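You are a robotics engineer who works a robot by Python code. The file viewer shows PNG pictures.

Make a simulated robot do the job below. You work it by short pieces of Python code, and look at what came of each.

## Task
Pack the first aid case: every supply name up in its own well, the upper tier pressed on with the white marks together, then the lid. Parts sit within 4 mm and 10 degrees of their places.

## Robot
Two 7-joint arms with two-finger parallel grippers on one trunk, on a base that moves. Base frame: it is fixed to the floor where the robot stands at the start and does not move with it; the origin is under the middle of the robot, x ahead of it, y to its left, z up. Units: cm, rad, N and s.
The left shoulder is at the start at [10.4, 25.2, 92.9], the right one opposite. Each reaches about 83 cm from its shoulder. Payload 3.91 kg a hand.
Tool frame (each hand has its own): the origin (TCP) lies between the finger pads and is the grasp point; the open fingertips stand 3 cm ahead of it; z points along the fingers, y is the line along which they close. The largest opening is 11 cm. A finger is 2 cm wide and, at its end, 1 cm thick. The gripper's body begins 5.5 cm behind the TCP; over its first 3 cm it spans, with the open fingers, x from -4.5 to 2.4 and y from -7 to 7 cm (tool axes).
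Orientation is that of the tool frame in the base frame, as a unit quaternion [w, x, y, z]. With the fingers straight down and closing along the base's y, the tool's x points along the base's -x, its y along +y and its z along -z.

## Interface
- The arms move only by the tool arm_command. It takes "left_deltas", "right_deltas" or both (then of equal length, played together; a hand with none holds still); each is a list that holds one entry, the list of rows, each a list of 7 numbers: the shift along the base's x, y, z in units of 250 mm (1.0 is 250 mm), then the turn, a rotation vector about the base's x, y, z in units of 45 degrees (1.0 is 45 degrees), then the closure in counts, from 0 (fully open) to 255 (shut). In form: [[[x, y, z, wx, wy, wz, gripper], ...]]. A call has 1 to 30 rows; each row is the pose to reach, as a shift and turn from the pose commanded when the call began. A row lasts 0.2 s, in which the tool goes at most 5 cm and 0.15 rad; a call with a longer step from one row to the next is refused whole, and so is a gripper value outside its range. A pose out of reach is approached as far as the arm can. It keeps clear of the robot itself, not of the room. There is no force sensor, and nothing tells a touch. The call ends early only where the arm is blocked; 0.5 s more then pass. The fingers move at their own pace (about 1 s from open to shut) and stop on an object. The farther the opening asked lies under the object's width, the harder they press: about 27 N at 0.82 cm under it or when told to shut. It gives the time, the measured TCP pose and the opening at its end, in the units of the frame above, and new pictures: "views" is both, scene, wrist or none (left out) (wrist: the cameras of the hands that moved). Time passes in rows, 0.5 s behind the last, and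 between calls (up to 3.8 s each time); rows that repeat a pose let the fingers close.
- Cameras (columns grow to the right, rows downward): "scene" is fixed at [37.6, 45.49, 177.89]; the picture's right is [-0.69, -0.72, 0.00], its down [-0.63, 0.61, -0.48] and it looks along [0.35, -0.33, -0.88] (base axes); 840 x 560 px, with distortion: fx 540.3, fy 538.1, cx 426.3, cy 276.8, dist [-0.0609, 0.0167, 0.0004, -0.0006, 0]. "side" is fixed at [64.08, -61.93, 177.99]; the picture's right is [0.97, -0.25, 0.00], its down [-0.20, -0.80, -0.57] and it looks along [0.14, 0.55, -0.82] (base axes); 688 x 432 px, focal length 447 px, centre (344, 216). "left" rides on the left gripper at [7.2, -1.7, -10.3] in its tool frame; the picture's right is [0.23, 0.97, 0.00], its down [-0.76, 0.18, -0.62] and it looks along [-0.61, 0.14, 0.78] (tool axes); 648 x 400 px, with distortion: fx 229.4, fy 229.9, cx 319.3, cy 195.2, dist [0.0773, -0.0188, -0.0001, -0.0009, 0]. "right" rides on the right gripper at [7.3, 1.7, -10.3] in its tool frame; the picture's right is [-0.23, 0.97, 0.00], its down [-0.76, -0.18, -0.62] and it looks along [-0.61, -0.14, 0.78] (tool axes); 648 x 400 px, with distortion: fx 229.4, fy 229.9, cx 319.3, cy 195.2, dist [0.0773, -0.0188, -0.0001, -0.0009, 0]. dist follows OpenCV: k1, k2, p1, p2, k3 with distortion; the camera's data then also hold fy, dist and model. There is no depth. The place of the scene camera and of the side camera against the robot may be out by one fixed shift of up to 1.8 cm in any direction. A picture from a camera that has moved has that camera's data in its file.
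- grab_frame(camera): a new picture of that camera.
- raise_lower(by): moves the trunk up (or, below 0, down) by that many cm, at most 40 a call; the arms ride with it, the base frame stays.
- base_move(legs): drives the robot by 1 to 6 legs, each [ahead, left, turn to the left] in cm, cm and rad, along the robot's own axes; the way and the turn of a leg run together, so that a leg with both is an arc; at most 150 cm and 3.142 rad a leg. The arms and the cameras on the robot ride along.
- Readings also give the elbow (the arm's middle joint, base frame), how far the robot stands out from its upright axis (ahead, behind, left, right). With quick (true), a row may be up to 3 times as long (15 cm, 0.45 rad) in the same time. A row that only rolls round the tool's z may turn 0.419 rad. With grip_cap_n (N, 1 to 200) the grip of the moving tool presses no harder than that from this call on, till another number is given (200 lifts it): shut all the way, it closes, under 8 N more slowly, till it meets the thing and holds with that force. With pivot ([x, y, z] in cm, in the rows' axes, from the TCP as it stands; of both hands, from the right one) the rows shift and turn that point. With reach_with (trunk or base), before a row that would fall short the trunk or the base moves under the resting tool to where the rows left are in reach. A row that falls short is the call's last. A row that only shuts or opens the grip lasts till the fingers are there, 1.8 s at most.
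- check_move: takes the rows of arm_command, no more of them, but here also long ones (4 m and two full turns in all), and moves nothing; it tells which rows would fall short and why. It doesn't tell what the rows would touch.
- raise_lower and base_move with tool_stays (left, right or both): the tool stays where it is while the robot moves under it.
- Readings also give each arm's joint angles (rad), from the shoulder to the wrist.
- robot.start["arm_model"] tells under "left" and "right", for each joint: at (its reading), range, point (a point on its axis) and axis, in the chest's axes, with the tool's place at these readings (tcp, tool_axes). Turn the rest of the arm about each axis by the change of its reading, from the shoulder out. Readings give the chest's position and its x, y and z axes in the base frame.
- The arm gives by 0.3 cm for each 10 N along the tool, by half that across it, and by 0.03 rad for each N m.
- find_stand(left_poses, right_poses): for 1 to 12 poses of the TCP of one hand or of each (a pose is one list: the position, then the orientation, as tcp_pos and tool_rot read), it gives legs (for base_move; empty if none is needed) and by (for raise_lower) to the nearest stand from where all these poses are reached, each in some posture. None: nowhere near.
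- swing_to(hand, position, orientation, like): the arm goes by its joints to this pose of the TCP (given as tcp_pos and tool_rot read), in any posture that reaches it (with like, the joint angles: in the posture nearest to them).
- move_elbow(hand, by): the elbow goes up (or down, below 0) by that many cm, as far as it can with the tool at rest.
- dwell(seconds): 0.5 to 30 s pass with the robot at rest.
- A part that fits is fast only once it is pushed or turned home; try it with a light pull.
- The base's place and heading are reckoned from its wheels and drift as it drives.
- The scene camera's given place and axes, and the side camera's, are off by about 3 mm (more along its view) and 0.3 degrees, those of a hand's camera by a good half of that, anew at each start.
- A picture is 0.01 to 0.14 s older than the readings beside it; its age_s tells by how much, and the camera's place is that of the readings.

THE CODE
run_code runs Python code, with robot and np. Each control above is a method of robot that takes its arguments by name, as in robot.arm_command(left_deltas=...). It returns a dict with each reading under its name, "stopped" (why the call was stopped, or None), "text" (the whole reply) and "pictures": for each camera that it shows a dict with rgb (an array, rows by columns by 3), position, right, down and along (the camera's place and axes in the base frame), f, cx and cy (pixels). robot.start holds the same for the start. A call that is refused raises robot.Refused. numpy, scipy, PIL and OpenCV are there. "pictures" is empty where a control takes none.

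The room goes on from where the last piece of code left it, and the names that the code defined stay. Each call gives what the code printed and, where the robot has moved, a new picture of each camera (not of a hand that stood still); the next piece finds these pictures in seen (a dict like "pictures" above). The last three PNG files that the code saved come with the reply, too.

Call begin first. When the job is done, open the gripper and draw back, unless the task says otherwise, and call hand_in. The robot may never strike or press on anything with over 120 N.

Request:
begin()

```text
The code runs in /workdir/runs/start0.
time_s: 0.0
left_tcp_pos: [39.01, 32.3, 109.94]
left_tool_rot: [0.0, 0.0, 1.0, 0.0]
left_gripper_width: 10.99
left_joint angles: [0.555, 2.314, 0.801, 1.709, -0.695, 1.909, -2.475]
left_elbow: [15.48, 48.32, 116.56]
right_tcp_pos: [43.02, -4.77, 109.22]
right_tool_rot: [0.001, 0.0, 1.0, 0.0]
right_gripper_width: 11.01
right_joint angles: [2.916, 0.262, -1.319, 1.438, -0.937, 2.011, -1.737]
right_elbow: [36.0, -31.12, 113.59]
trunk travel left (down, up): [-18.9, 32.5]
robot x, y, heading: [0.1, -0.01, 0.001]
stands out: [47.6, 32.4, 56.3, 38.2]
chest position: [8.86, 0.02, 94.26]
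chest axes: [[0.7706, 0.0, -0.6373], [0.0, 1.0, 0.0], [0.6373, 0.0, 0.7706]]
at 0 s; pictures: scene, right, left, side
```

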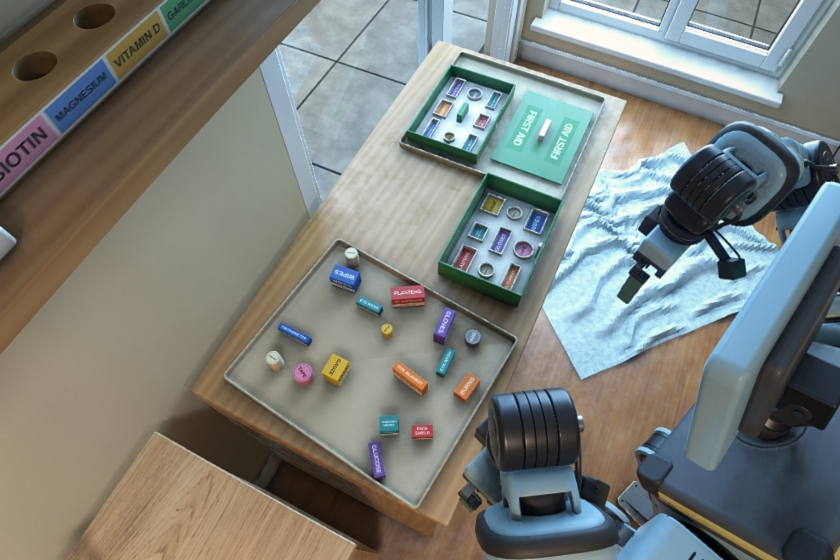

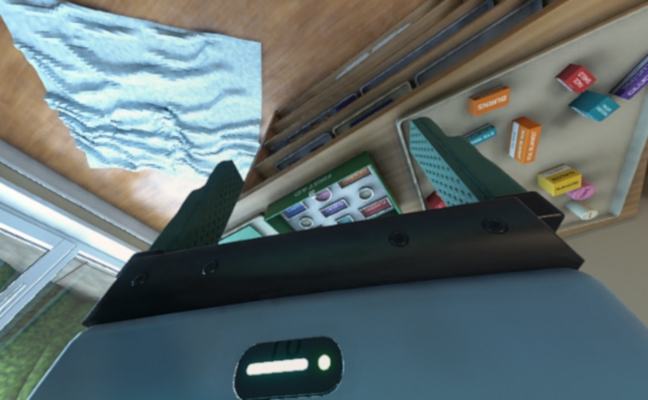

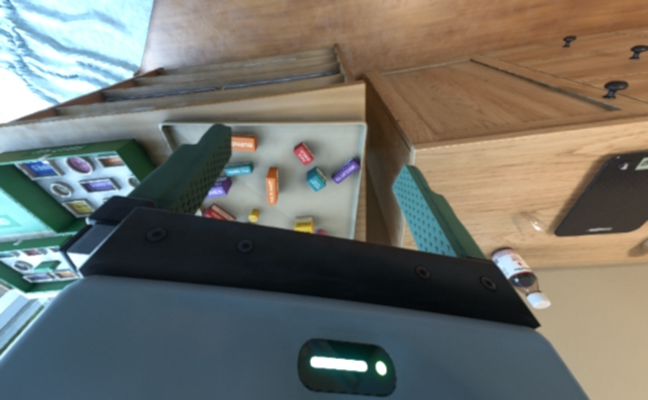

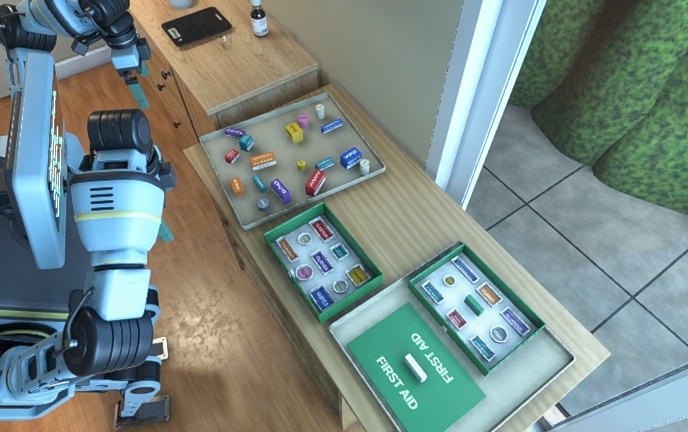

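```python
import numpy as np, cv2
from PIL import Image
print(robot.start.keys())
for k,v in robot.start['pictures'].items():
    print(k,{a:(b if a!='rgb' else b.shape) for a,b in v.items()})
print(robot.start['arm_model'])
print(robot.start['text'])
def crop(img,x0,y0,x1,y1,s,name):
    im=Image.fromarray(img[y0:y1,x0:x1]).resize((int((x1-x0)*s),int((y1-y0)*s)),Image.LANCZOS); im.save(name)
P=robot.start['pictures']
crop(P['scene']['rgb'],210,225,530,520,4,'a.png')
crop(P['scene']['rgb'],390,40,620,320,4,'b.png')
crop(P['side']['rgb'],180,80,620,432,3,'c.png')
```

```text
dict_keys(['stopped', 'text', 'time_s', 'left_tcp_pos', 'left_tool_rot', 'left_gripper_width', 'left_joint angles', 'left_elbow', 'right_tcp_pos', 'right_tool_rot', 'right_gripper_width', 'right_joint angles', 'right_elbow', 'trunk travel left (down, up)', 'robot x, y, heading', 'stands out', 'chest position', 'chest axes', 'pictures', 'arm_model'])
scene {'position': array([ 37.6 ,  45.49, 177.89]), 'right': array([-0.692 , -0.7219,  0.    ]), 'down': array([-0.6337,  0.6075, -0.4788]), 'along': array([ 0.3457, -0.3314, -0.8779]), 'f': 540.3, 'cx': 426.3, 'cy': 276.8, 'fy': 538.1, 'dist': array([-0.0609,  0.0167,  0.0004, -0.0006,  0.    ]), 'model': 'radial', 'age_s': 0.024, 'rgb': (560, 840, 3)}
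right {'position': array([ 35.64,  -3.07, 119.43]), 'right': array([ 2.271e-01,  9.738e-01, -2.000e-04]), 'down': array([ 0.76  , -0.1771,  0.6253]), 'along': array([ 0.609 , -0.1422, -0.7804]), 'f': 229.4, 'cx': 319.3, 'cy': 195.2, 'fy': 229.9, 'dist': array([ 0.0773, -0.0188, -0.0001, -0.0009,  0.    ]), 'model': 'radial', 'age_s': 0.035, 'rgb': (400, 648, 3)}
left {'position': array([ 31.94,  30.41, 120.15]), 'right': array([-0.2268,  0.9739, -0.0015]), 'down': array([0.7611, 0.1782, 0.6237]), 'along': array([ 0.6076,  0.1403, -0.7817]), 'f': 229.4, 'cx': 319.3, 'cy': 195.2, 'fy': 229.9, 'dist': array([ 0.0773, -0.0188, -0.0001, -0.0009,  0.    ]), 'model': 'radial', 'age_s': 0.042, 'rgb': (400, 648, 3)}
side {'position': array([ 64.08, -61.93, 177.99]), 'right': array([ 0.9693, -0.2457,  0.    ]), 'down': array([-0.2027, -0.7997, -0.5651]), 'along': array([ 0.1389,  0.5478, -0.825 ]), 'f': 446.6, 'cx': 344.0, 'cy': 216.0, 'age_s': 0.033, 'rgb': (432, 688, 3)}
{'left': {'at': [0.55519, 2.31466, 0.80163, 1.70903, -0.69499, 1.91009, -2.47453], 'range': [[-1.15192, 2.96706], [-0.40143, 2.56563], [-2.56563, 2.56563], [0.03491, 2.51327], [-2.86234, 2.86234], [-2.00713, 2.00713], [-3.00197, 3.00197]], 'point': [[2.0, 18.2, 0.0], [2.0, 25.2, 0.0], [-1.56, 32.55, 5.75], [-8.94, 48.23, 21.6], [-6.35, 44.48, 30.81], [1.14, 32.29, 46.03], [4.64, 32.29, 41.8]], 'axis': [[0.0, -1.0, 0.0], [0.8498, 0.0, 0.5272], [0.357, -0.7358, -0.5754], [0.8803, 0.471, -0.0561], [-0.3586, 0.5833, -0.7288], [0.4773, 0.7855, 0.3939], [-0.6372, 0.0007, 0.7707]], 'slides': [False, False, False, False, False, False, False], 'tcp': [13.25, 32.28, 31.39], 'tool_axes': [[-0.7707, 0.0003, -0.6372], [0.0007, 1.0, -0.0004], [0.6372, -0.0007, -0.7707]]}, 'right': {'at': [2.9161, 0.26267, -1.31895, 1.43798, -0.93759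, 2.00992, -1.73643], 'range': [[-1.15192, 2.96706], [-0.40143, 2.56563], [-2.56563, 2.56563], [0.03491, 2.51327], [-2.86234, 2.86234], [-2.00713, 2.00713], [-3.00197, 3.00197]], 'point': [[2.0, -18.2, 0.0], [2.0, -25.2, 0.0], [4.16, -27.79, 9.4], [8.63, -31.04, 32.23], [7.81, -23.4, 39.06], [4.54, -4.76, 47.89], [8.05, -4.76, 43.66]], 'axis': [[0.0, -1.0, 0.0], [0.9747, 0.0, -0.2236], [0.216, -0.2596, 0.9412], [-0.9584, -0.2406, 0.1535], [-0.1564, 0.8927, 0.4227], [-0.7596, 0.1649, -0.6292], [0.6379, 0.0001, -0.7701]], 'slides': [False, False, False, False, False, False, False], 'tcp': [16.66, -4.75, 33.26], 'tool_axes': [[-0.7701, 0.0, -0.6379], [-0.0001, 1.0, 0.0001], [0.6379, 0.0001, -0.7701]]}}
time_s: 0.0
left_tcp_pos: [39.01, 32.3, 109.94]
left_tool_rot: [0.0, 0.0, 1.0, 0.0]
left_gripper_width: 10.99
left_joint angles: [0.555, 2.314, 0.801, 1.709, -0.695, 1.909, -2.475]
left_elbow: [15.48, 48.32, 116.56]
right_tcp_pos: [43.02, -4.77, 109.22]
right_tool_rot: [0.001, 0.0, 1.0, 0.0]
right_gripper_width: 11.01
right_joint angles: [2.916, 0.262, -1.319, 1.438, -0.937, 2.011, -1.737]
right_elbow: [36.0, -31.12, 113.59]
trunk travel left (down, up): [-18.9, 32.5]
robot x, y, heading: [0.1, -0.01, 0.001]
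stands out: [47.6, 32.4, 56.3, 38.2]
chest position: [8.86, 0.02, 94.26]
chest axes: [[0.7706, 0.0, -0.6373], [0.0, 1.0, 0.0], [0.6373, 0.0, 0.7706]]
at 0 s; pictures: a.png, b.png, c.png
```

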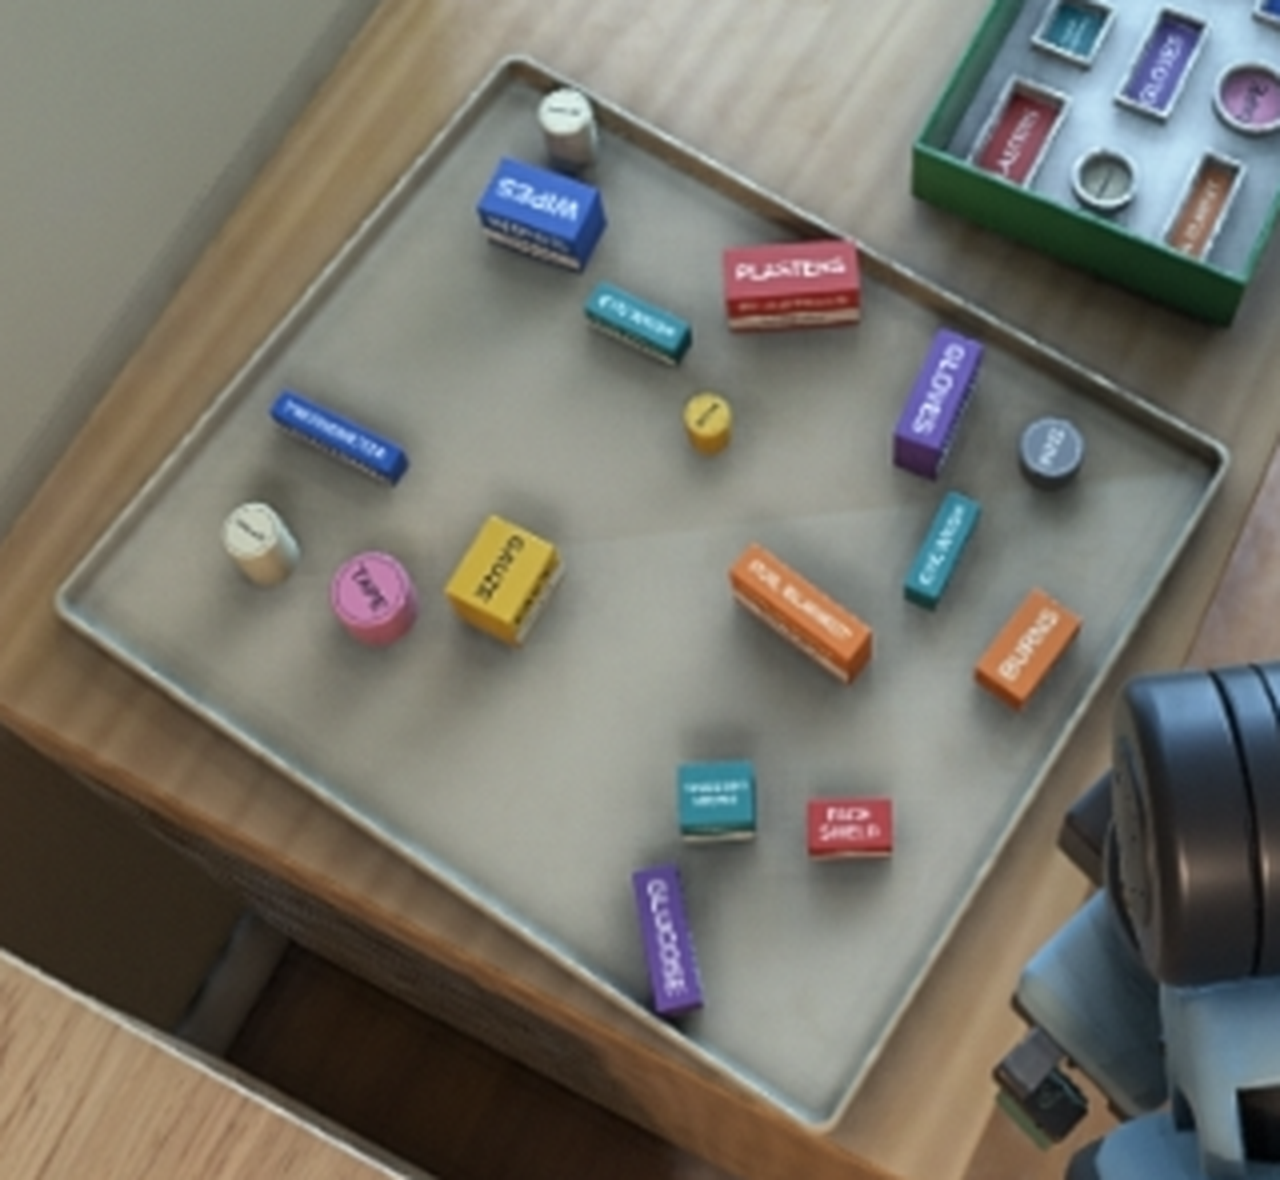

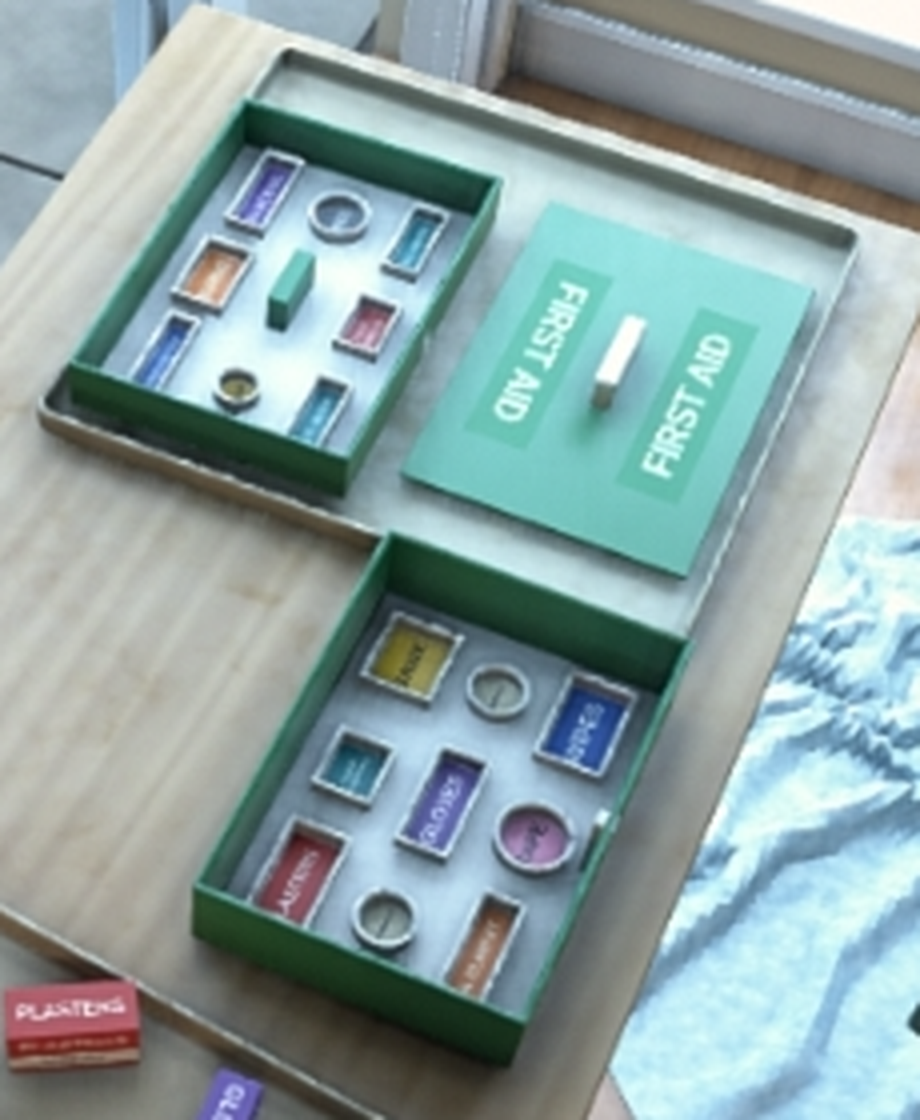

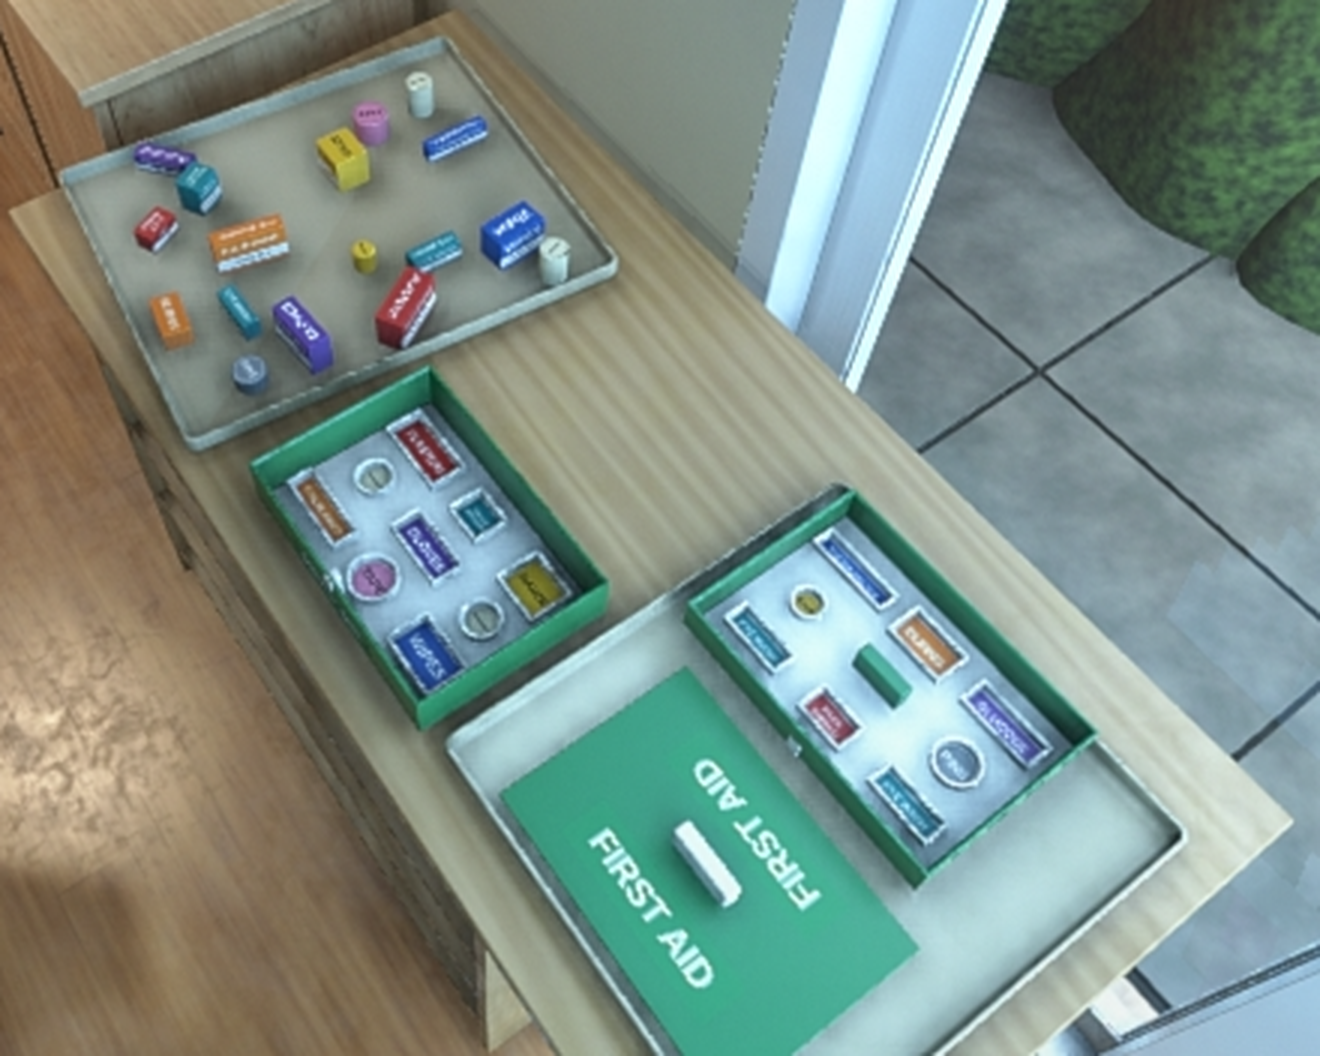

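```python
from scipy.spatial.transform import Rotation as Rot
from scipy.optimize import least_squares
def KD(c):
    K=np.array([[c['f'],0,c['cx']],[0,c.get('fy',c['f']),c['cy']],[0,0,1.]])
    D=np.array(c['dist'],float) if 'dist' in c else np.zeros(5)
    return K,D
def Rc(c):
    R=np.array([c['right'],c['down'],c['along']],float)
    u,s,vt=np.linalg.svd(R); return u@vt
def proj(c,P):
    P=np.atleast_2d(np.array(P,float)); K,D=KD(c)
    q=(P-c['position'])@Rc(c).T
    x=q[:,0]/q[:,2]; y=q[:,1]/q[:,2]; r2=x*x+y*y
    k=1+D[0]*r2+D[1]*r2**2+D[4]*r2**3
    xd=x*k+2*D[2]*x*y+D[3]*(r2+2*x*x); yd=y*k+D[2]*(r2+2*y*y)+2*D[3]*x*y
    return np.stack([K[0,0]*xd+K[0,2],K[1,1]*yd+K[1,2]],1)
def ray(c,uv):
    K,D=KD(c); uv=np.atleast_2d(np.array(uv,float))
    n=cv2.undistortPointsIter(uv.reshape(-1,1,2),K,D,None,None,(cv2.TERM_CRITERIA_COUNT|cv2.TERM_CRITERIA_EPS,100,1e-10)).reshape(-1,2)
    d=np.c_[n,np.ones(len(n))]@Rc(c); return d/np.linalg.norm(d,axis=1,keepdims=True)
def onz(c,uv,z):
    d=ray(c,uv); t=(z-c['position'][2])/d[:,2]; return c['position']+d*t[:,None]
def tri(cs,uvs):
    A=np.zeros((3,3)); b=np.zeros(3); L=[]
    for c,uv in zip(cs,uvs):
        d=ray(c,uv)[0]; M=np.eye(3)-np.outer(d,d); A+=M; b+=M@c['position']; L.append((M,c['position']))
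    p=np.linalg.solve(A,b); return p,[round(float(np.linalg.norm(M@(p-o))),2) for M,o in L]
np.set_printoptions(precision=2,suppress=True,linewidth=160)
S0=P['scene']; D0=P['side']
def A(x,y): return (210+x/4-.5,225+y/4-.5)
def B(x,y): return (390+x/4-.5,40+y/4-.5)
def C(x,y): return (180+x/3-.5,80+y/3-.5)
pairs={'tray1 near right':(A(1228,458),C(192,442)),'tray1 far right':(A(512,58),C(617,262)),'tray1 far left':(A(58,602),C(442,40)),'tray1 near left':(A(825,1128),C(62,177)),
'case nl':(B(524,1025),C(252,465)),'case fl':(B(195,888),C(430,370)),'case fr':(B(390,535),C(607,581)),'case nr':(B(692,642),C(418,702)),
'tier nl':(B(350,462),C(686,602)),'tier fl':(B(70,365),C(852,490)),'tier fr':(B(247,101),C(1098,735)),'tier nr':(B(501,178),C(921,868)),
'lid fl':(B(403,473),C(688,667)),'lid nl':(B(686,574),C(502,793)),'lid fr':(B(551,203),C(918,946)),
'table fr':(B(200,5),C(1292,825)),
'wipes':(A(540,198),C(513,222)),'band1':(A(566,110),C(556,248)),'plast':(A(790,268),C(405,293)),'gloves':(A(940,388),C(302,322)),'pins':(A(1051,447),C(249,368)),
'eye1':(A(638,316),C(434,246)),'eye2':(A(943,545),C(238,306)),'balm':(A(708,412),C(364,249)),'burns':(A(1028,643),C(168,314)),'foil':(A(800,600),C(247,230)),
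'tria':(A(716,792),C(199,180)),'face':(A(850,823),C(155,224)),'gluc':(A(667,935),C(165,153)),'gauze':(A(500,568),C(340,146)),'tape':(A(368,588),C(371,114)),'band2':(A(250,528),C(419,81)),'therm':(A(338,430),C(455,134))}
rough={}
for k,(a,b) in pairs.items():
    p,e=tri([S0,D0],[a,b]); rough[k]=p; print(k,p,e)
```

```text
tray1 near right [54.1   5.75 80.65] [0.21, 0.21]
tray1 far right [95.83 16.13 80.75] [0.19, 0.19]
tray1 far left [86.88 50.86 80.92] [0.05, 0.05]
tray1 near left [45.44 40.57 80.64] [0.14, 0.14]
case nl [59.   -0.16 84.14] [0.19, 0.19]
case fl [75.53  5.87 83.95] [0.06, 0.06]
case fr [ 84.27 -17.67  84.3 ] [0.18, 0.18]
case nr [ 67.87 -23.86  84.59] [0.15, 0.15]
tier nl [ 89.9  -20.51  83.45] [0.16, 0.16]
tier fl [106.5  -14.15  83.32] [0.12, 0.12]
tier fr [115.72 -38.11  83.27] [0.21, 0.21]
tier nr [ 99.01 -43.88  84.  ] [0.03, 0.03]
lid fl [ 89.06 -24.46  80.16] [0.24, 0.24]
lid nl [ 72.55 -30.56  80.33] [0.14, 0.14]
lid fr [ 97.84 -48.05  80.26] [0.15, 0.15]
table fr [128.69 -46.78  78.79] [0.19, 0.19]
wipes [86.87 21.2  83.34] [0.23, 0.23]
band1 [89.89 16.96 83.46] [0.24, 0.24]
plast [75.13 14.97 83.71] [0.2, 0.2]
gloves [65.53 14.13 83.52] [0.19, 0.19]
pins [60.16 11.8  81.51] [0.13, 0.13]
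eye1 [79.21 21.56 81.68] [0.23, 0.23]
eye2 [60.21 19.04 81.55] [0.13, 0.13]
balm [72.75 22.57 82.02] [0.14, 0.14]
burns [53.99 19.59 81.71] [0.01, 0.01]
foil [62.37 26.15 83.65] [0.17, 0.17]
tria [58.74 34.63 82.73] [0.19, 0.19]
face [53.86 31.13 81.5 ] [0.15, 0.15]
gluc [55.83 40.19 81.74] [0.21, 0.21]
gauze [72.93 35.   83.57] [0.11, 0.11]
tape [76.89 39.92 82.37] [0.16, 0.16]
band2 [82.47 42.18 83.57] [0.14, 0.14]
therm [84.71 36.01 81.36] [0.19, 0.19]
at 0 s; pictures: none, as the robot has not moved
```

```python
def Rdown(yaw_deg):
    return Rot.from_euler('z',yaw_deg,degrees=True)*Rot.from_quat([0,1,0,0])
def q_wxyz(R):
    q=R.as_quat(); return [float(q[3]),float(q[0]),float(q[1]),float(q[2])]
def pose(p,yaw): return [float(v) for v in p]+q_wxyz(Rdown(yaw))
print(q_wxyz(Rdown(0)))
for name,l,r in [('tier R',None,[pose([112,-37,82],20),pose([104,-17,82],20),pose([93,-22,82],20),pose([100,-41,82],20)]),
  ('tier R yaw110',None,[pose([112,-37,82],110),pose([104,-17,82],110),pose([93,-22,82],110),pose([100,-41,82],110)]),
  ('tier R yaw-70',None,[pose([112,-37,82],-70),pose([104,-17,82],-70),pose([93,-22,82],-70),pose([100,-41,82],-70)]),
  ('tray+case L',[pose([90,17,82],0),pose([82,42,82],0),pose([54,20,82],0),pose([56,40,82],0),pose([80,-15,82],20),pose([63,-1,82],20)],None),
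  ('tray+case R',None,[pose([90,17,82],0),pose([82,42,82],0),pose([54,20,82],0),pose([56,40,82],0),pose([80,-15,82],20),pose([63,-1,82],20)])]:
    kw={}
    if l: kw['left_poses']=l
    if r: kw['right_poses']=r
    try:
        o=robot.find_stand(**kw); print(name,o['text'] if o else o)
    except Exception as e: print(name,'ERR',e)
print('table edge',onz(S0,[(433,535),(626,101),(193,392),(440,41)],78.8))
print('wheel',onz(S0,[(640,455),(665,430),(620,500)],5), onz(D0,[(168,340),(168,360),(168,400),(168,425)],3))
crop(P['scene']['rgb'],560,330,840,560,4,'a.png')
crop(P['side']['rgb'],0,150,360,432,3,'b.png')
```

```text
[0.0, 0.0, 1.0, 0.0]
tier R legs: [[37.5, -37.5, 0.0], [0.0, 0.0, 1.047]]
by: 0.0
tier R yaw110 legs: [[37.5, -37.5, 0.0], [0.0, 0.0, 1.047]]
by: 0.0
tier R yaw-70 legs: [[37.5, -37.5, 0.0], [0.0, 0.0, 1.047]]
by: 0.0
tray+case L legs: [[22.5, -15.0, 0.0], [0.0, 0.0, -0.262]]
by: -10.0
tray+case R legs: [[15.0, 7.5, 0.0], [0.0, 0.0, 1.047]]
by: -10.0
table edge [[ 40.17  41.45  78.8 ]
 [ 78.42 -65.3   78.8 ]
 [ 89.17  57.2   78.8 ]
 [128.26 -46.73  78.8 ]]
wheel [[ 13.36 -23.94   5.  ]
 [ 12.32 -36.15   5.  ]
 [  9.68  -8.7    5.  ]] [[ 10.72  13.38   3.  ]
 [ 10.48   5.27   3.  ]
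 [ 10.05  -9.8    3.  ]
 [  9.79 -18.5    3.  ]]
at 0 s; pictures: scene, side, a.png, b.png
```

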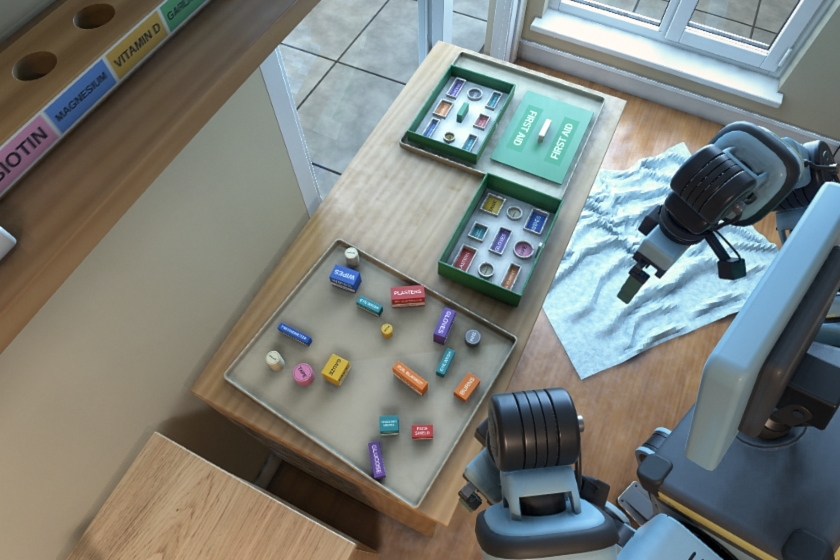

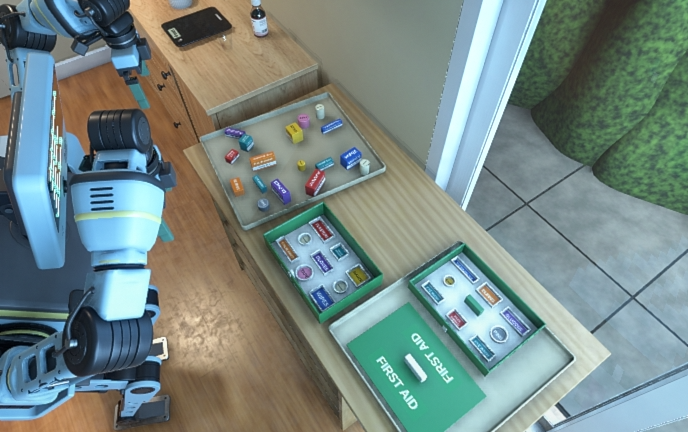

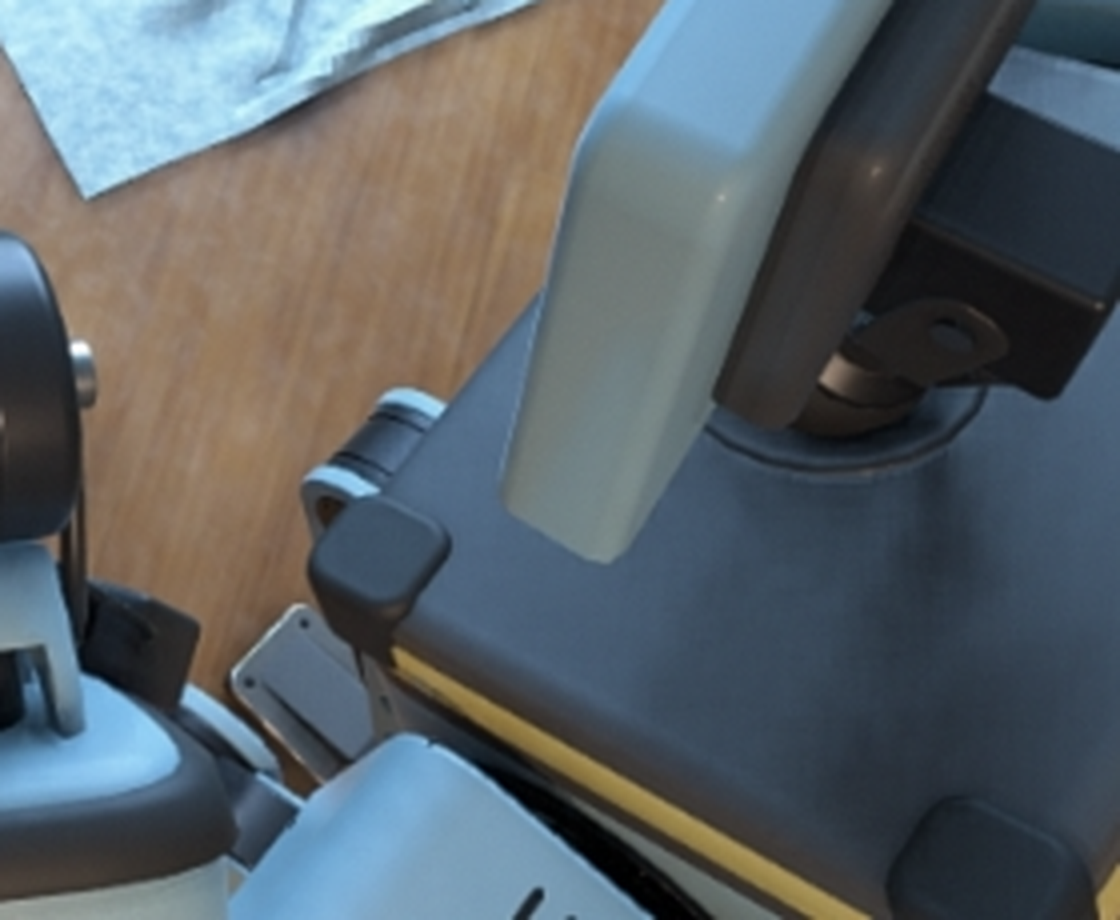

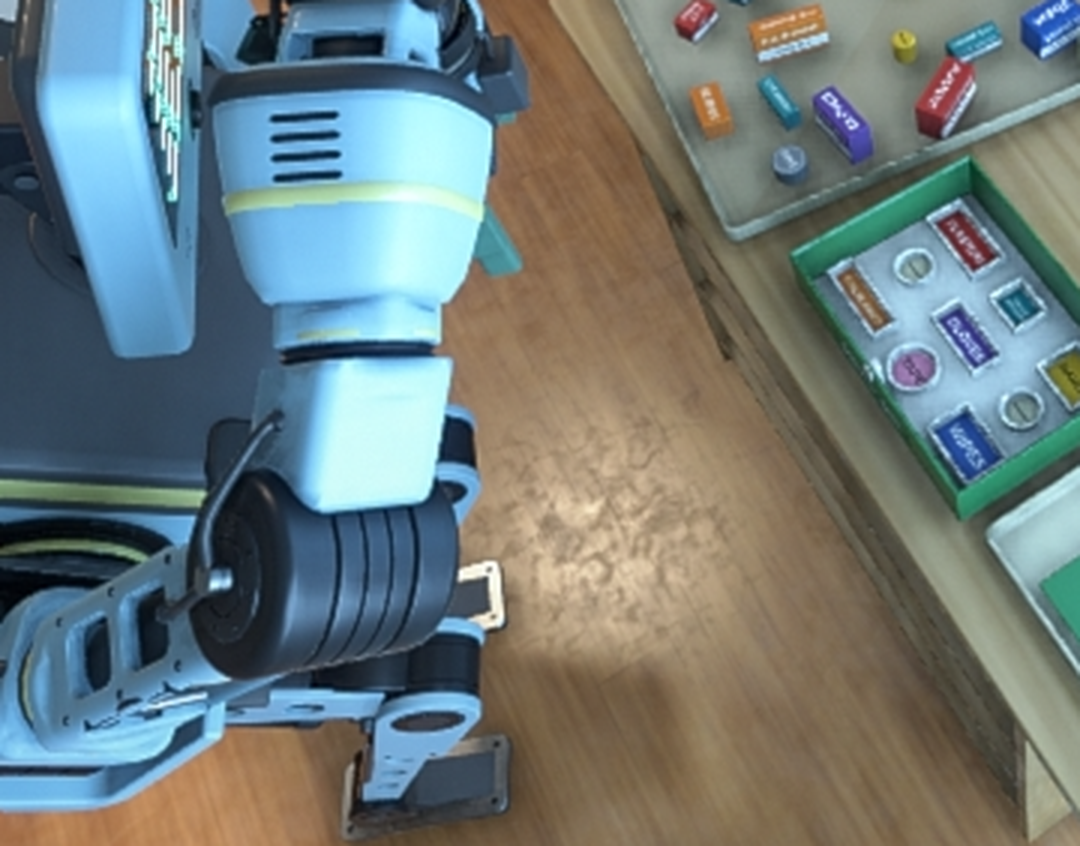

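```python
TH=np.radians(19.7); N_=np.array([np.cos(TH),np.sin(TH),0]); T_=np.array([-np.sin(TH),np.cos(TH),0])
def nt(p): p=np.atleast_2d(p); return np.c_[p@N_,p@T_,p[:,2]]
def W(n,t,z): return n*N_+t*T_+np.array([0,0,z])
for k,p in rough.items(): print(k,nt(p)[0])
for z in (120,130,140,150): print('shelf',z,nt(onz(S0,[(0,355),(320,0)],z)).ravel())
print('dresser',[nt(tri([S0,D0],[(157,433),(319,66)])[0]),tri([S0,D0],[(157,433),(319,66)])[1]])
for z in (35,45,55): print('knee',z,onz(D0,[(160,303),(160,385)],z).ravel(),onz(S0,[(638,450),(660,428)],z).ravel())
print('head',tri([S0,D0],[(688,458),(55,55)]))
for z in (95,105,115): print('chest',z,onz(S0,[(640,470)],z).ravel(),onz(D0,[(70,293)],z).ravel())
o=robot.grab_frame(camera='left'); print(o.keys())
crop(o['pictures']['left']['rgb'],0,0,648,260,2,'a.png')
crop(P['right']['rgb'],0,0,648,260,2,'b.png')
```

```text
tray1 near right [ 52.88 -12.82  80.65]
tray1 far right [ 95.66 -17.12  80.75]
tray1 far left [98.94 18.59 80.92]
tray1 near left [56.46 22.88 80.64]
case nl [ 55.49 -20.04  84.14]
case fl [ 73.09 -19.94  83.95]
case fr [ 73.38 -45.04  84.3 ]
case nr [ 55.86 -45.34  84.59]
tier nl [ 77.72 -49.62  83.45]
tier fl [ 95.5  -49.22  83.32]
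tier fr [ 96.1  -74.89  83.27]
tier nr [ 78.42 -74.68  84.  ]
lid fl [ 75.6  -53.05  80.16]
lid nl [ 58.   -53.23  80.33]
lid fr [ 75.91 -78.22  80.26]
table fr [105.39 -87.42  78.79]
wipes [88.93 -9.32 83.34]
band1 [ 90.35 -14.33  83.46]
plast [ 75.78 -11.23  83.71]
gloves [66.45 -8.78 83.52]
pins [60.62 -9.18 81.51]
eye1 [81.84 -6.41 81.68]
eye2 [63.11 -2.37 81.55]
balm [76.1  -3.27 82.02]
burns [57.43  0.25 81.71]
foil [67.54  3.59 83.65]
tria [66.97 12.8  82.73]
face [61.2  11.15 81.5 ]
gluc [66.11 19.02 81.74]
gauze [80.46  8.36 83.57]
tape [85.85 11.66 82.37]
band2 [91.86 11.91 83.57]
therm [91.89  5.34 81.36]
shelf 120 [104.66  33.4  120.   105.94 -39.15 120.  ]
shelf 130 [ 95.34  32.84 130.    96.41 -27.18 130.  ]
shelf 140 [ 86.03  32.28 140.    86.87 -15.21 140.  ]
shelf 150 [ 76.71  31.72 150.    77.33  -3.23 150.  ]
dresser [array([[104.53,  33.02,  79.56]]), [0.48, 0.48]]
knee 35 [ 18.21  13.49  35.    17.67 -14.25  35.  ] [ 18.7  -12.56  35.    17.97 -21.46  35.  ]
knee 45 [ 21.42   8.22  45.    20.91 -17.58  45.  ] [ 20.02  -8.5   45.    19.34 -16.78  45.  ]
knee 55 [ 24.62   2.94  55.    24.16 -20.92  55.  ] [ 21.34  -4.43  55.    20.71 -12.09  55.  ]
head (array([ 27.98,  21.9 , 125.82]), [1.09, 1.09])
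chest 95 [24.68 13.98 95.  ] [ 19.93 -11.49  95.  ]
chest 105 [ 26.24  17.79 105.  ] [ 25.25 -17.57 105.  ]
chest 115 [ 27.79  21.59 115.  ] [ 30.57 -23.64 115.  ]
dict_keys(['stopped', 'text', 'taken', 'pictures'])
at 0 s; pictures: a.png, b.png
```

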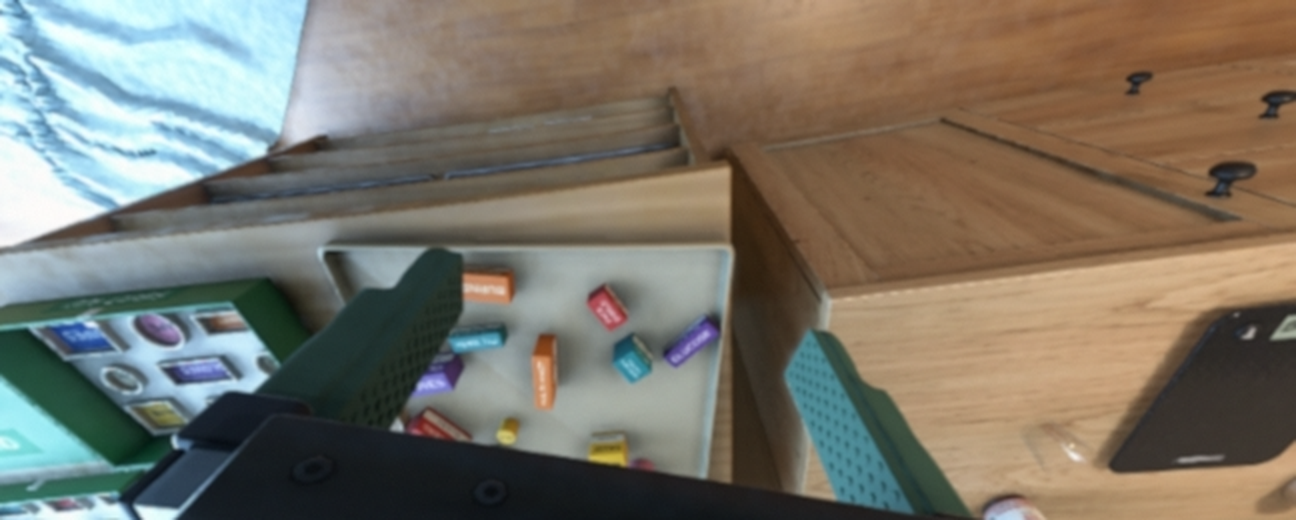

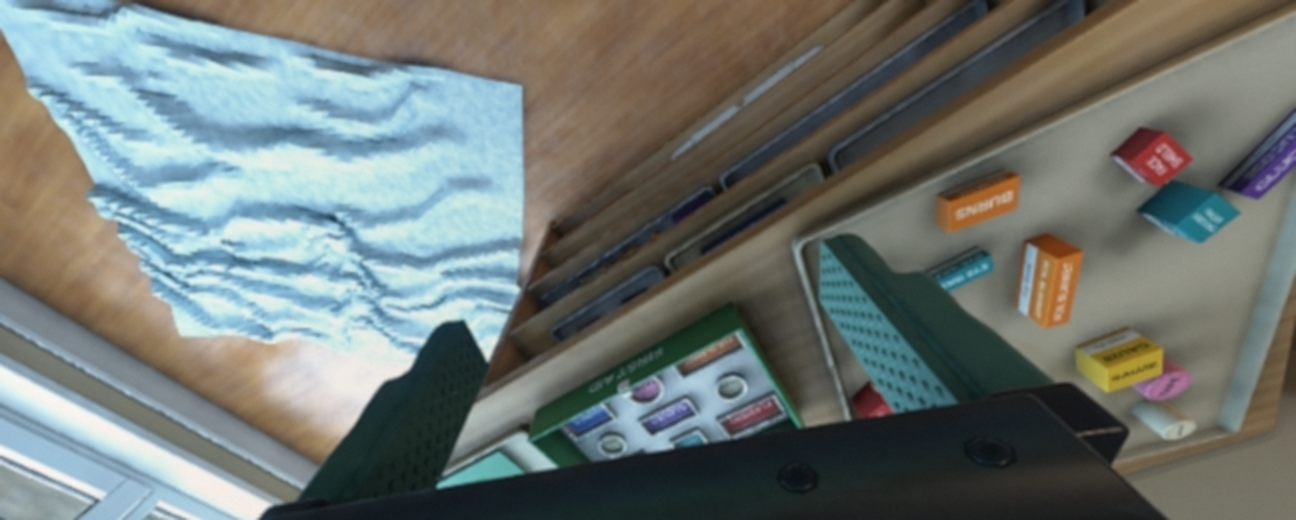

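```python
cl=onz(S0,[(583,378),(545,305),(600,172),(683,143),(778,252),(740,310)],0); print(cl); print(nt(cl))
print(nt(onz(P['right'],[(261,42),(260,145),(88,168),(0,0)],0)))
L0=P['left']
print('dresser corner near', nt(tri([L0,D0],[(415,149),(209,110)])[0]),tri([L0,D0],[(415,149),(209,110)])[1])
print('table corner', nt(tri([L0,D0,S0],[(364,84),(183,150),(433,535)])[0]))
print('foot', onz(D0,[(170,395),(169,420),(115,428),(167,338),(168,358)],1))
print(nt(onz(L0,[(337,44),(160,68)],0)))
```

```text
[[  41.9   -32.98    0.  ]
 [  69.08  -44.84    0.  ]
 [  93.37 -109.99    0.  ]
 [  77.89 -150.67    0.  ]
 [  19.64 -129.71    0.  ]
 [  17.16  -95.79    0.  ]]
[[  28.33  -45.17    0.  ]
 [  49.92  -65.51    0.  ]
 [  50.83 -135.03    0.  ]
 [  22.54 -168.11    0.  ]
 [ -25.23 -128.74    0.  ]
 [ -16.14  -95.97    0.  ]]
[[  29.42  -42.42    0.  ]
 [  64.43  -75.27    0.  ]
 [  23.43 -168.42    0.  ]
 [ -31.98 -117.07    0.  ]]
dresser corner near [[63.92 34.04 79.25]] [0.41, 0.41]
table corner [[51.34 24.92 76.92]]
foot [[ 10.21  -7.56   1.  ]
 [  9.58 -16.38   1.  ]
 [ -9.48 -14.31   1.  ]
 [  9.74  15.18   1.  ]
 [  9.9    6.84   1.  ]]
[[ 53.72  23.86   0.  ]
 [ 54.72 -56.16  -0.  ]]
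at 0 s; pictures: none, as the robot has not moved
```

```python
o=robot.base_move(legs=[[0,0,float(TH)],[0,-27,0],[23,0,0]])
print(o['text'])
```

```text
time_s: 5.7
left_tcp_pos: [56.55, 25.53, 109.97]
left_tool_rot: [0.0, -0.161, 0.987, 0.0]
left_gripper_width: 10.99
left_joint angles: [0.555, 2.314, 0.801, 1.709, -0.695, 1.909, -2.475]
left_elbow: [29.24, 32.93, 116.53]
right_tcp_pos: [71.95, -8.32, 109.09]
right_tool_rot: [-0.001, -0.163, 0.987, 0.0]
right_gripper_width: 11.01
right_joint angles: [2.916, 0.262, -1.319, 1.438, -0.937, 2.011, -1.737]
right_elbow: [74.07, -35.43, 113.37]
trunk travel left (down, up): [-18.9, 32.5]
robot x, y, heading: [29.52, -17.32, 0.326]
stands out: [47.6, 32.4, 56.3, 38.2]
chest position: [38.19, -14.69, 94.11]
chest axes: [[0.73, 0.2464, -0.6375], [-0.3199, 0.9475, 0.0], [0.604, 0.2039, 0.7704]]
at 6 s; pictures: scene, right, left, side
```

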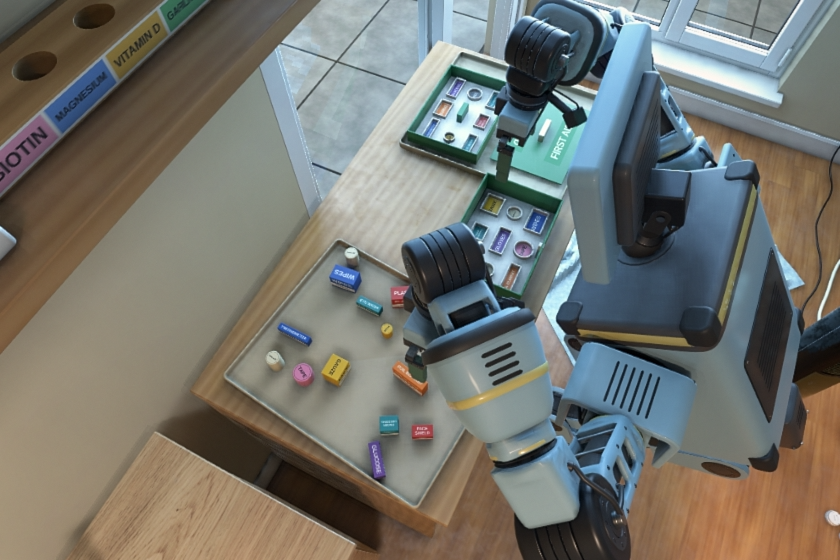

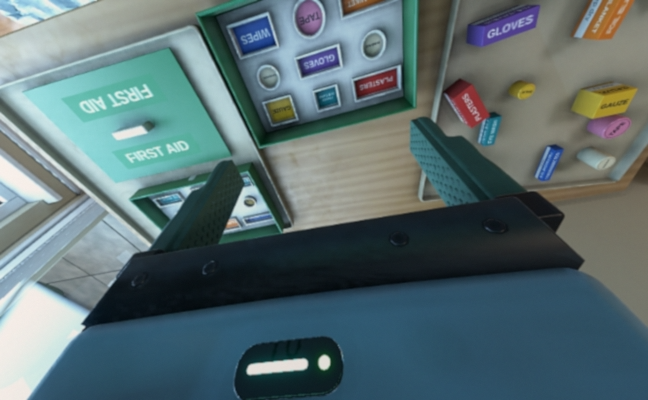

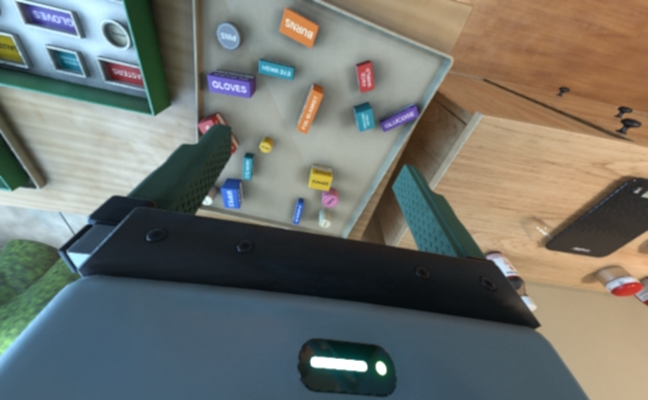

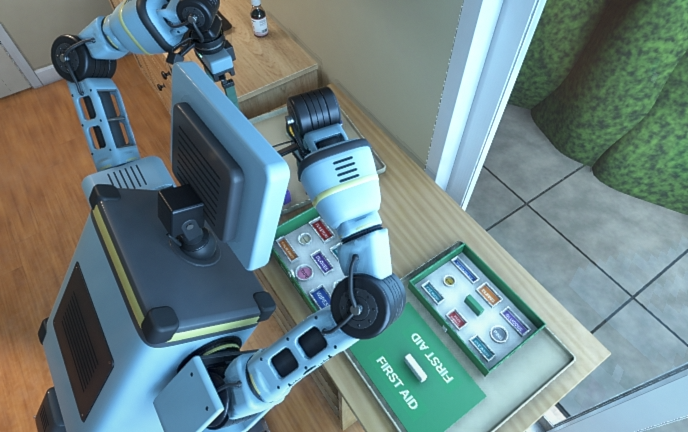

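```python
st=o
GR={'left':0,'right':0}
def cur(h):
    p=np.array(st[h+'_tcp_pos'],float); q=st[h+'_tool_rot']; return p,Rot.from_quat([q[1],q[2],q[3],q[0]])
def RT(yaw,tilt=0,roll=0):
    # yaw about z relative to the table; tilt: fingers lean away from camera side (+ => fingers point ahead)
    return Rot.from_euler('z',TH+np.radians(yaw))*Rot.from_euler('y',-np.radians(tilt))*Rot.from_euler('x',np.radians(roll))*Rot.from_quat([0,1,0,0])
def yaw_of(R):
    y=R.apply([0,1,0]); return (np.degrees(np.arctan2(-y[0],y[1])-TH)+180)%360-180
def row(dp,dR,g): return [float(v) for v in dp/25.]+[float(v) for v in dR.as_rotvec()/(np.pi/4)]+[int(round(g))]
def chk(h,p,R):
    p0,R0=cur(h)
    r=robot.check_move(**{h+'_deltas':[[row(np.array(p)-p0,R*R0.inv(),0)]]}); return r
r=chk('left',W(91.9,11.9,83),RT(0)); print(r)
for h,pts in [('left',[(91.9,11.9),(91.9,5.3),(90.3,-14.3),(57.4,0),(66,19),(59,-25),(70,-41),(59,-41),(85,-33)]),('right',[(92,-70),(92,-54),(81,-54),(81,-70),(67,-65.7),(64.3,-32.6),(85,-33),(59,-25),(60,-9)])]:
    for n,t in pts:
        for yaw in (0,90,-90):
            r=chk(h,W(n,t,84),RT(yaw)); print(h,n,t,yaw,r['text'][:230].replace('\n',' | '))
```

```text
pose; with reach_with the robot looks for a place from which the rows 
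left 91.9 5.3 -90 left hand would fall short: row 1 (row 1: joint 6, 7 at its end (1 is at the shoulder); short by 23.2 cm and 0.89 rad; another posture of the arm reaches the last pose; with reach_with the robot looks for a place from which the ro
left 90.3 -14.3 0 left hand would fall short: row 1 (row 1: joint 2 at its end (1 is at the shoulder); short by 13.4 cm and 0.0 rad; another posture of the arm reaches the last pose; with reach_with the robot looks for a place from which the rows a
left 90.3 -14.3 90 left hand would fall short: row 1 (row 1: joint 2 at its end (1 is at the shoulder); short by 13.6 cm and 0.506 rad; another posture of the arm reaches the last pose; with reach_with the robot looks for a place from which the rows
left 90.3 -14.3 -90 left hand would fall short: row 1 (row 1: joint 6, 7 at its end (1 is at the shoulder); short by 19.3 cm and 0.681 rad; another posture of the arm reaches the last pose; with reach_with the robot looks for a place from which the r
left 57.4 0 0 every row is in reach
left 57.4 0 90 every row is in reach
left 57.4 0 -90 left hand would fall short: row 1 (row 1: joint 6, 7 at its end (1 is at the shoulder); short by 5.7 cm and 0.332 rad; another posture of the arm reaches the last pose; with reach_with the robot looks for a place from which the ro
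left 66 19 0 every row is in reach
left 66 19 90 every row is in reach
left 66 19 -90 left hand would fall short: row 1 (row 1: joint 6, 7 at its end (1 is at the shoulder); short by 17.2 cm and 0.89 rad; another posture of the arm reaches the last pose; with reach_with the robot looks for a place from which the ro
left 59 -25 0 left hand would fall short: row 1 (row 1: joint 2 at its end (1 is at the shoulder); short by 10.1 cm and 0.0 rad; another posture of the arm reaches the last pose; with reach_with the robot looks for a place from which the rows a
left 59 -25 90 left hand would fall short: row 1 (row 1: joint 2 at its end (1 is at the shoulder); short by 10.6 cm and 0.436 rad; another posture of the arm reaches the last pose; with reach_with the robot looks for a place from which the rows
left 59 -25 -90 left hand would fall short: row 1 (row 1: joint 2 at its end (1 is at the shoulder); short by 10.6 cm and 0.401 rad; another posture of the arm reaches the last pose; with reach_with the robot looks for a place from which the rows
left 70 -41 0 left hand would fall short: row 1 (row 1: joint 2 at its end (1 is at the shoulder); short by 29.7 cm and 0.017 rad; another posture of the arm reaches the last pose; with reach_with the robot looks for a place from which the rows
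left 70 -41 90 left hand would fall short: row 1 (row 1: joint 2 at its end (1 is at the shoulder); short by 29.7 cm and 0.89 rad; another posture of the arm reaches the last pose; with reach_with the robot looks for a place from which the rows 
left 70 -41 -90 left hand would fall short: row 1 (row 1: joint 2 at its end (1 is at the shoulder); short by 29.8 cm and 0.855 rad; another posture of the arm reaches the last pose; with reach_with the robot looks for a place from which the rows
left 59 -41 0 left hand would fall short: row 1 (row 1: joint 2 at its end (1 is at the shoulder); short by 27.8 cm and 0.017 rad; another posture of the arm reaches the last pose; with reach_with the robot looks for a place from which the rows
left 59 -41 90 left hand would fall short: row 1 (row 1: joint 2 at its end (1 is at the shoulder); short by 28.0 cm and 0.838 rad; another posture of the arm reaches the last pose; with reach_with the robot looks for a place from which the rows
left 59 -41 -90 left hand would fall short: row 1 (row 1: joint 2 at its end (1 is at the shoulder); short by 28.0 cm and 0.82 rad; another posture of the arm reaches the last pose; with reach_with the robot looks for a place from which the rows 
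left 85 -33 0 left hand would fall short: row 1 (row 1: joint 2 at its end (1 is at the shoulder); short by 27.5 cm and 0.017 rad; another posture of the arm reaches the last pose; with reach_with the robot looks for a place from which the rows
left 85 -33 90 left hand would fall short: row 1 (row 1: joint 2 at its end (1 is at the shoulder); short by 27.4 cm and 0.838 rad; another posture of the arm reaches the last pose; with reach_with the robot looks for a place from which the rows
left 85 -33 -90 left hand would fall short: row 1 (row 1: joint 2 at its end (1 is at the shoulder); short by 27.6 cm and 0.82 rad; another posture of the arm reaches the last pose; with reach_with the robot looks for a place from which the rows 
right 92 -70 0 right hand would fall short: row 1 (row 1: joint 7 at its end (1 is at the shoulder); short by 2.4 cm and 0.0 rad; another posture of the arm reaches the last pose; with reach_with the robot looks for a place from which the rows a
right 92 -70 90 right hand would fall short: row 1 (row 1: joint 6, 7 at its end (1 is at the shoulder); short by 26.8 cm and 0.803 rad; another posture of the arm reaches the last pose; with reach_with the robot looks for a place from which the 
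right 92 -70 -90 every row is in reach
right 92 -54 0 every row is in reach
right 92 -54 90 right hand would fall short: row 1 (row 1: joint 6, 7 at its end (1 is at the shoulder); short by 19.6 cm and 0.716 rad; another posture of the arm reaches the last pose; with reach_with the robot looks for a place from which the 
right 92 -54 -90 every row is in reach
right 81 -54 0 every row is in reach
right 81 -54 90 right hand would fall short: row 1 (row 1: joint 6, 7 at its end (1 is at the shoulder); short by 13.8 cm and 0.593 rad; another posture of the arm reaches the last pose; with reach_with the robot looks for a place from which the 
right 81 -54 -90 every row is in reach
right 81 -70 0 every row is in reach
right 81 -70 90 right hand would fall short: row 1 (row 1: joint 6, 7 at its end (1 is at the shoulder); short by 21.8 cm and 0.716 rad; another posture of the arm reaches the last pose; with reach_with the robot looks for a place from which the 
right 81 -70 -90 every row is in reach
right 67 -65.7 0 every row is in reach
right 67 -65.7 90 right hand would fall short: row 1 (row 1: joint 6, 7 at its end (1 is at the shoulder); short by 14.5 cm and 0.541 rad; another posture of the arm reaches the last pose; with reach_with the robot looks for a place from which the 
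right 67 -65.7 -90 every row is in reach
right 64.3 -32.6 0 every row is in reach
right 64.3 -32.6 90 right hand would fall short: row 1 (row 1: joint 6, 7 at its end (1 is at the shoulder); short by 0.4 cm and 0.017 rad; another posture of the arm reaches the last pose; with reach_with the robot looks for a place from which the r
right 64.3 -32.6 -90 every row is in reach
right 85 -33 0 every row is in reach
right 85 -33 90 right hand would fall short: row 1 (row 1: joint 6, 7 at its end (1 is at the shoulder); short by 10.7 cm and 0.541 rad; another posture of the arm reaches the last pose; with reach_with the robot looks for a place from which the 
right 85 -33 -90 every row is in reach
right 59 -25 0 every row is in reach
right 59 -25 90 every row is in reach
right 59 -25 -90 every row is in reach
right 60 -9 0 right hand would fall short: row 1 (row 1: the arm would meet the robot's body; short by 5.7 cm and 0.0 rad; the last pose is in reach with the trunk moved by 15.0 cm; with reach_with the robot looks for a place from which the row
right 60 -9 90 right hand would fall short: row 1 (row 1: the arm would meet the robot's body; short by 7.0 cm and 0.332 rad; the last pose is in reach with the trunk moved by 15.0 cm; with reach_with the robot looks for a place from which the r
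right 60 -9 -90 right hand would fall short: row 1 (row 1: the arm would meet the robot's body; short by 5.2 cm and 0.227 rad; no clear posture reaches the last pose from here; it does with the base 7.1 cm ahead and 7.1 to the left; it does with
at 6 s; pictures: scene, side
```

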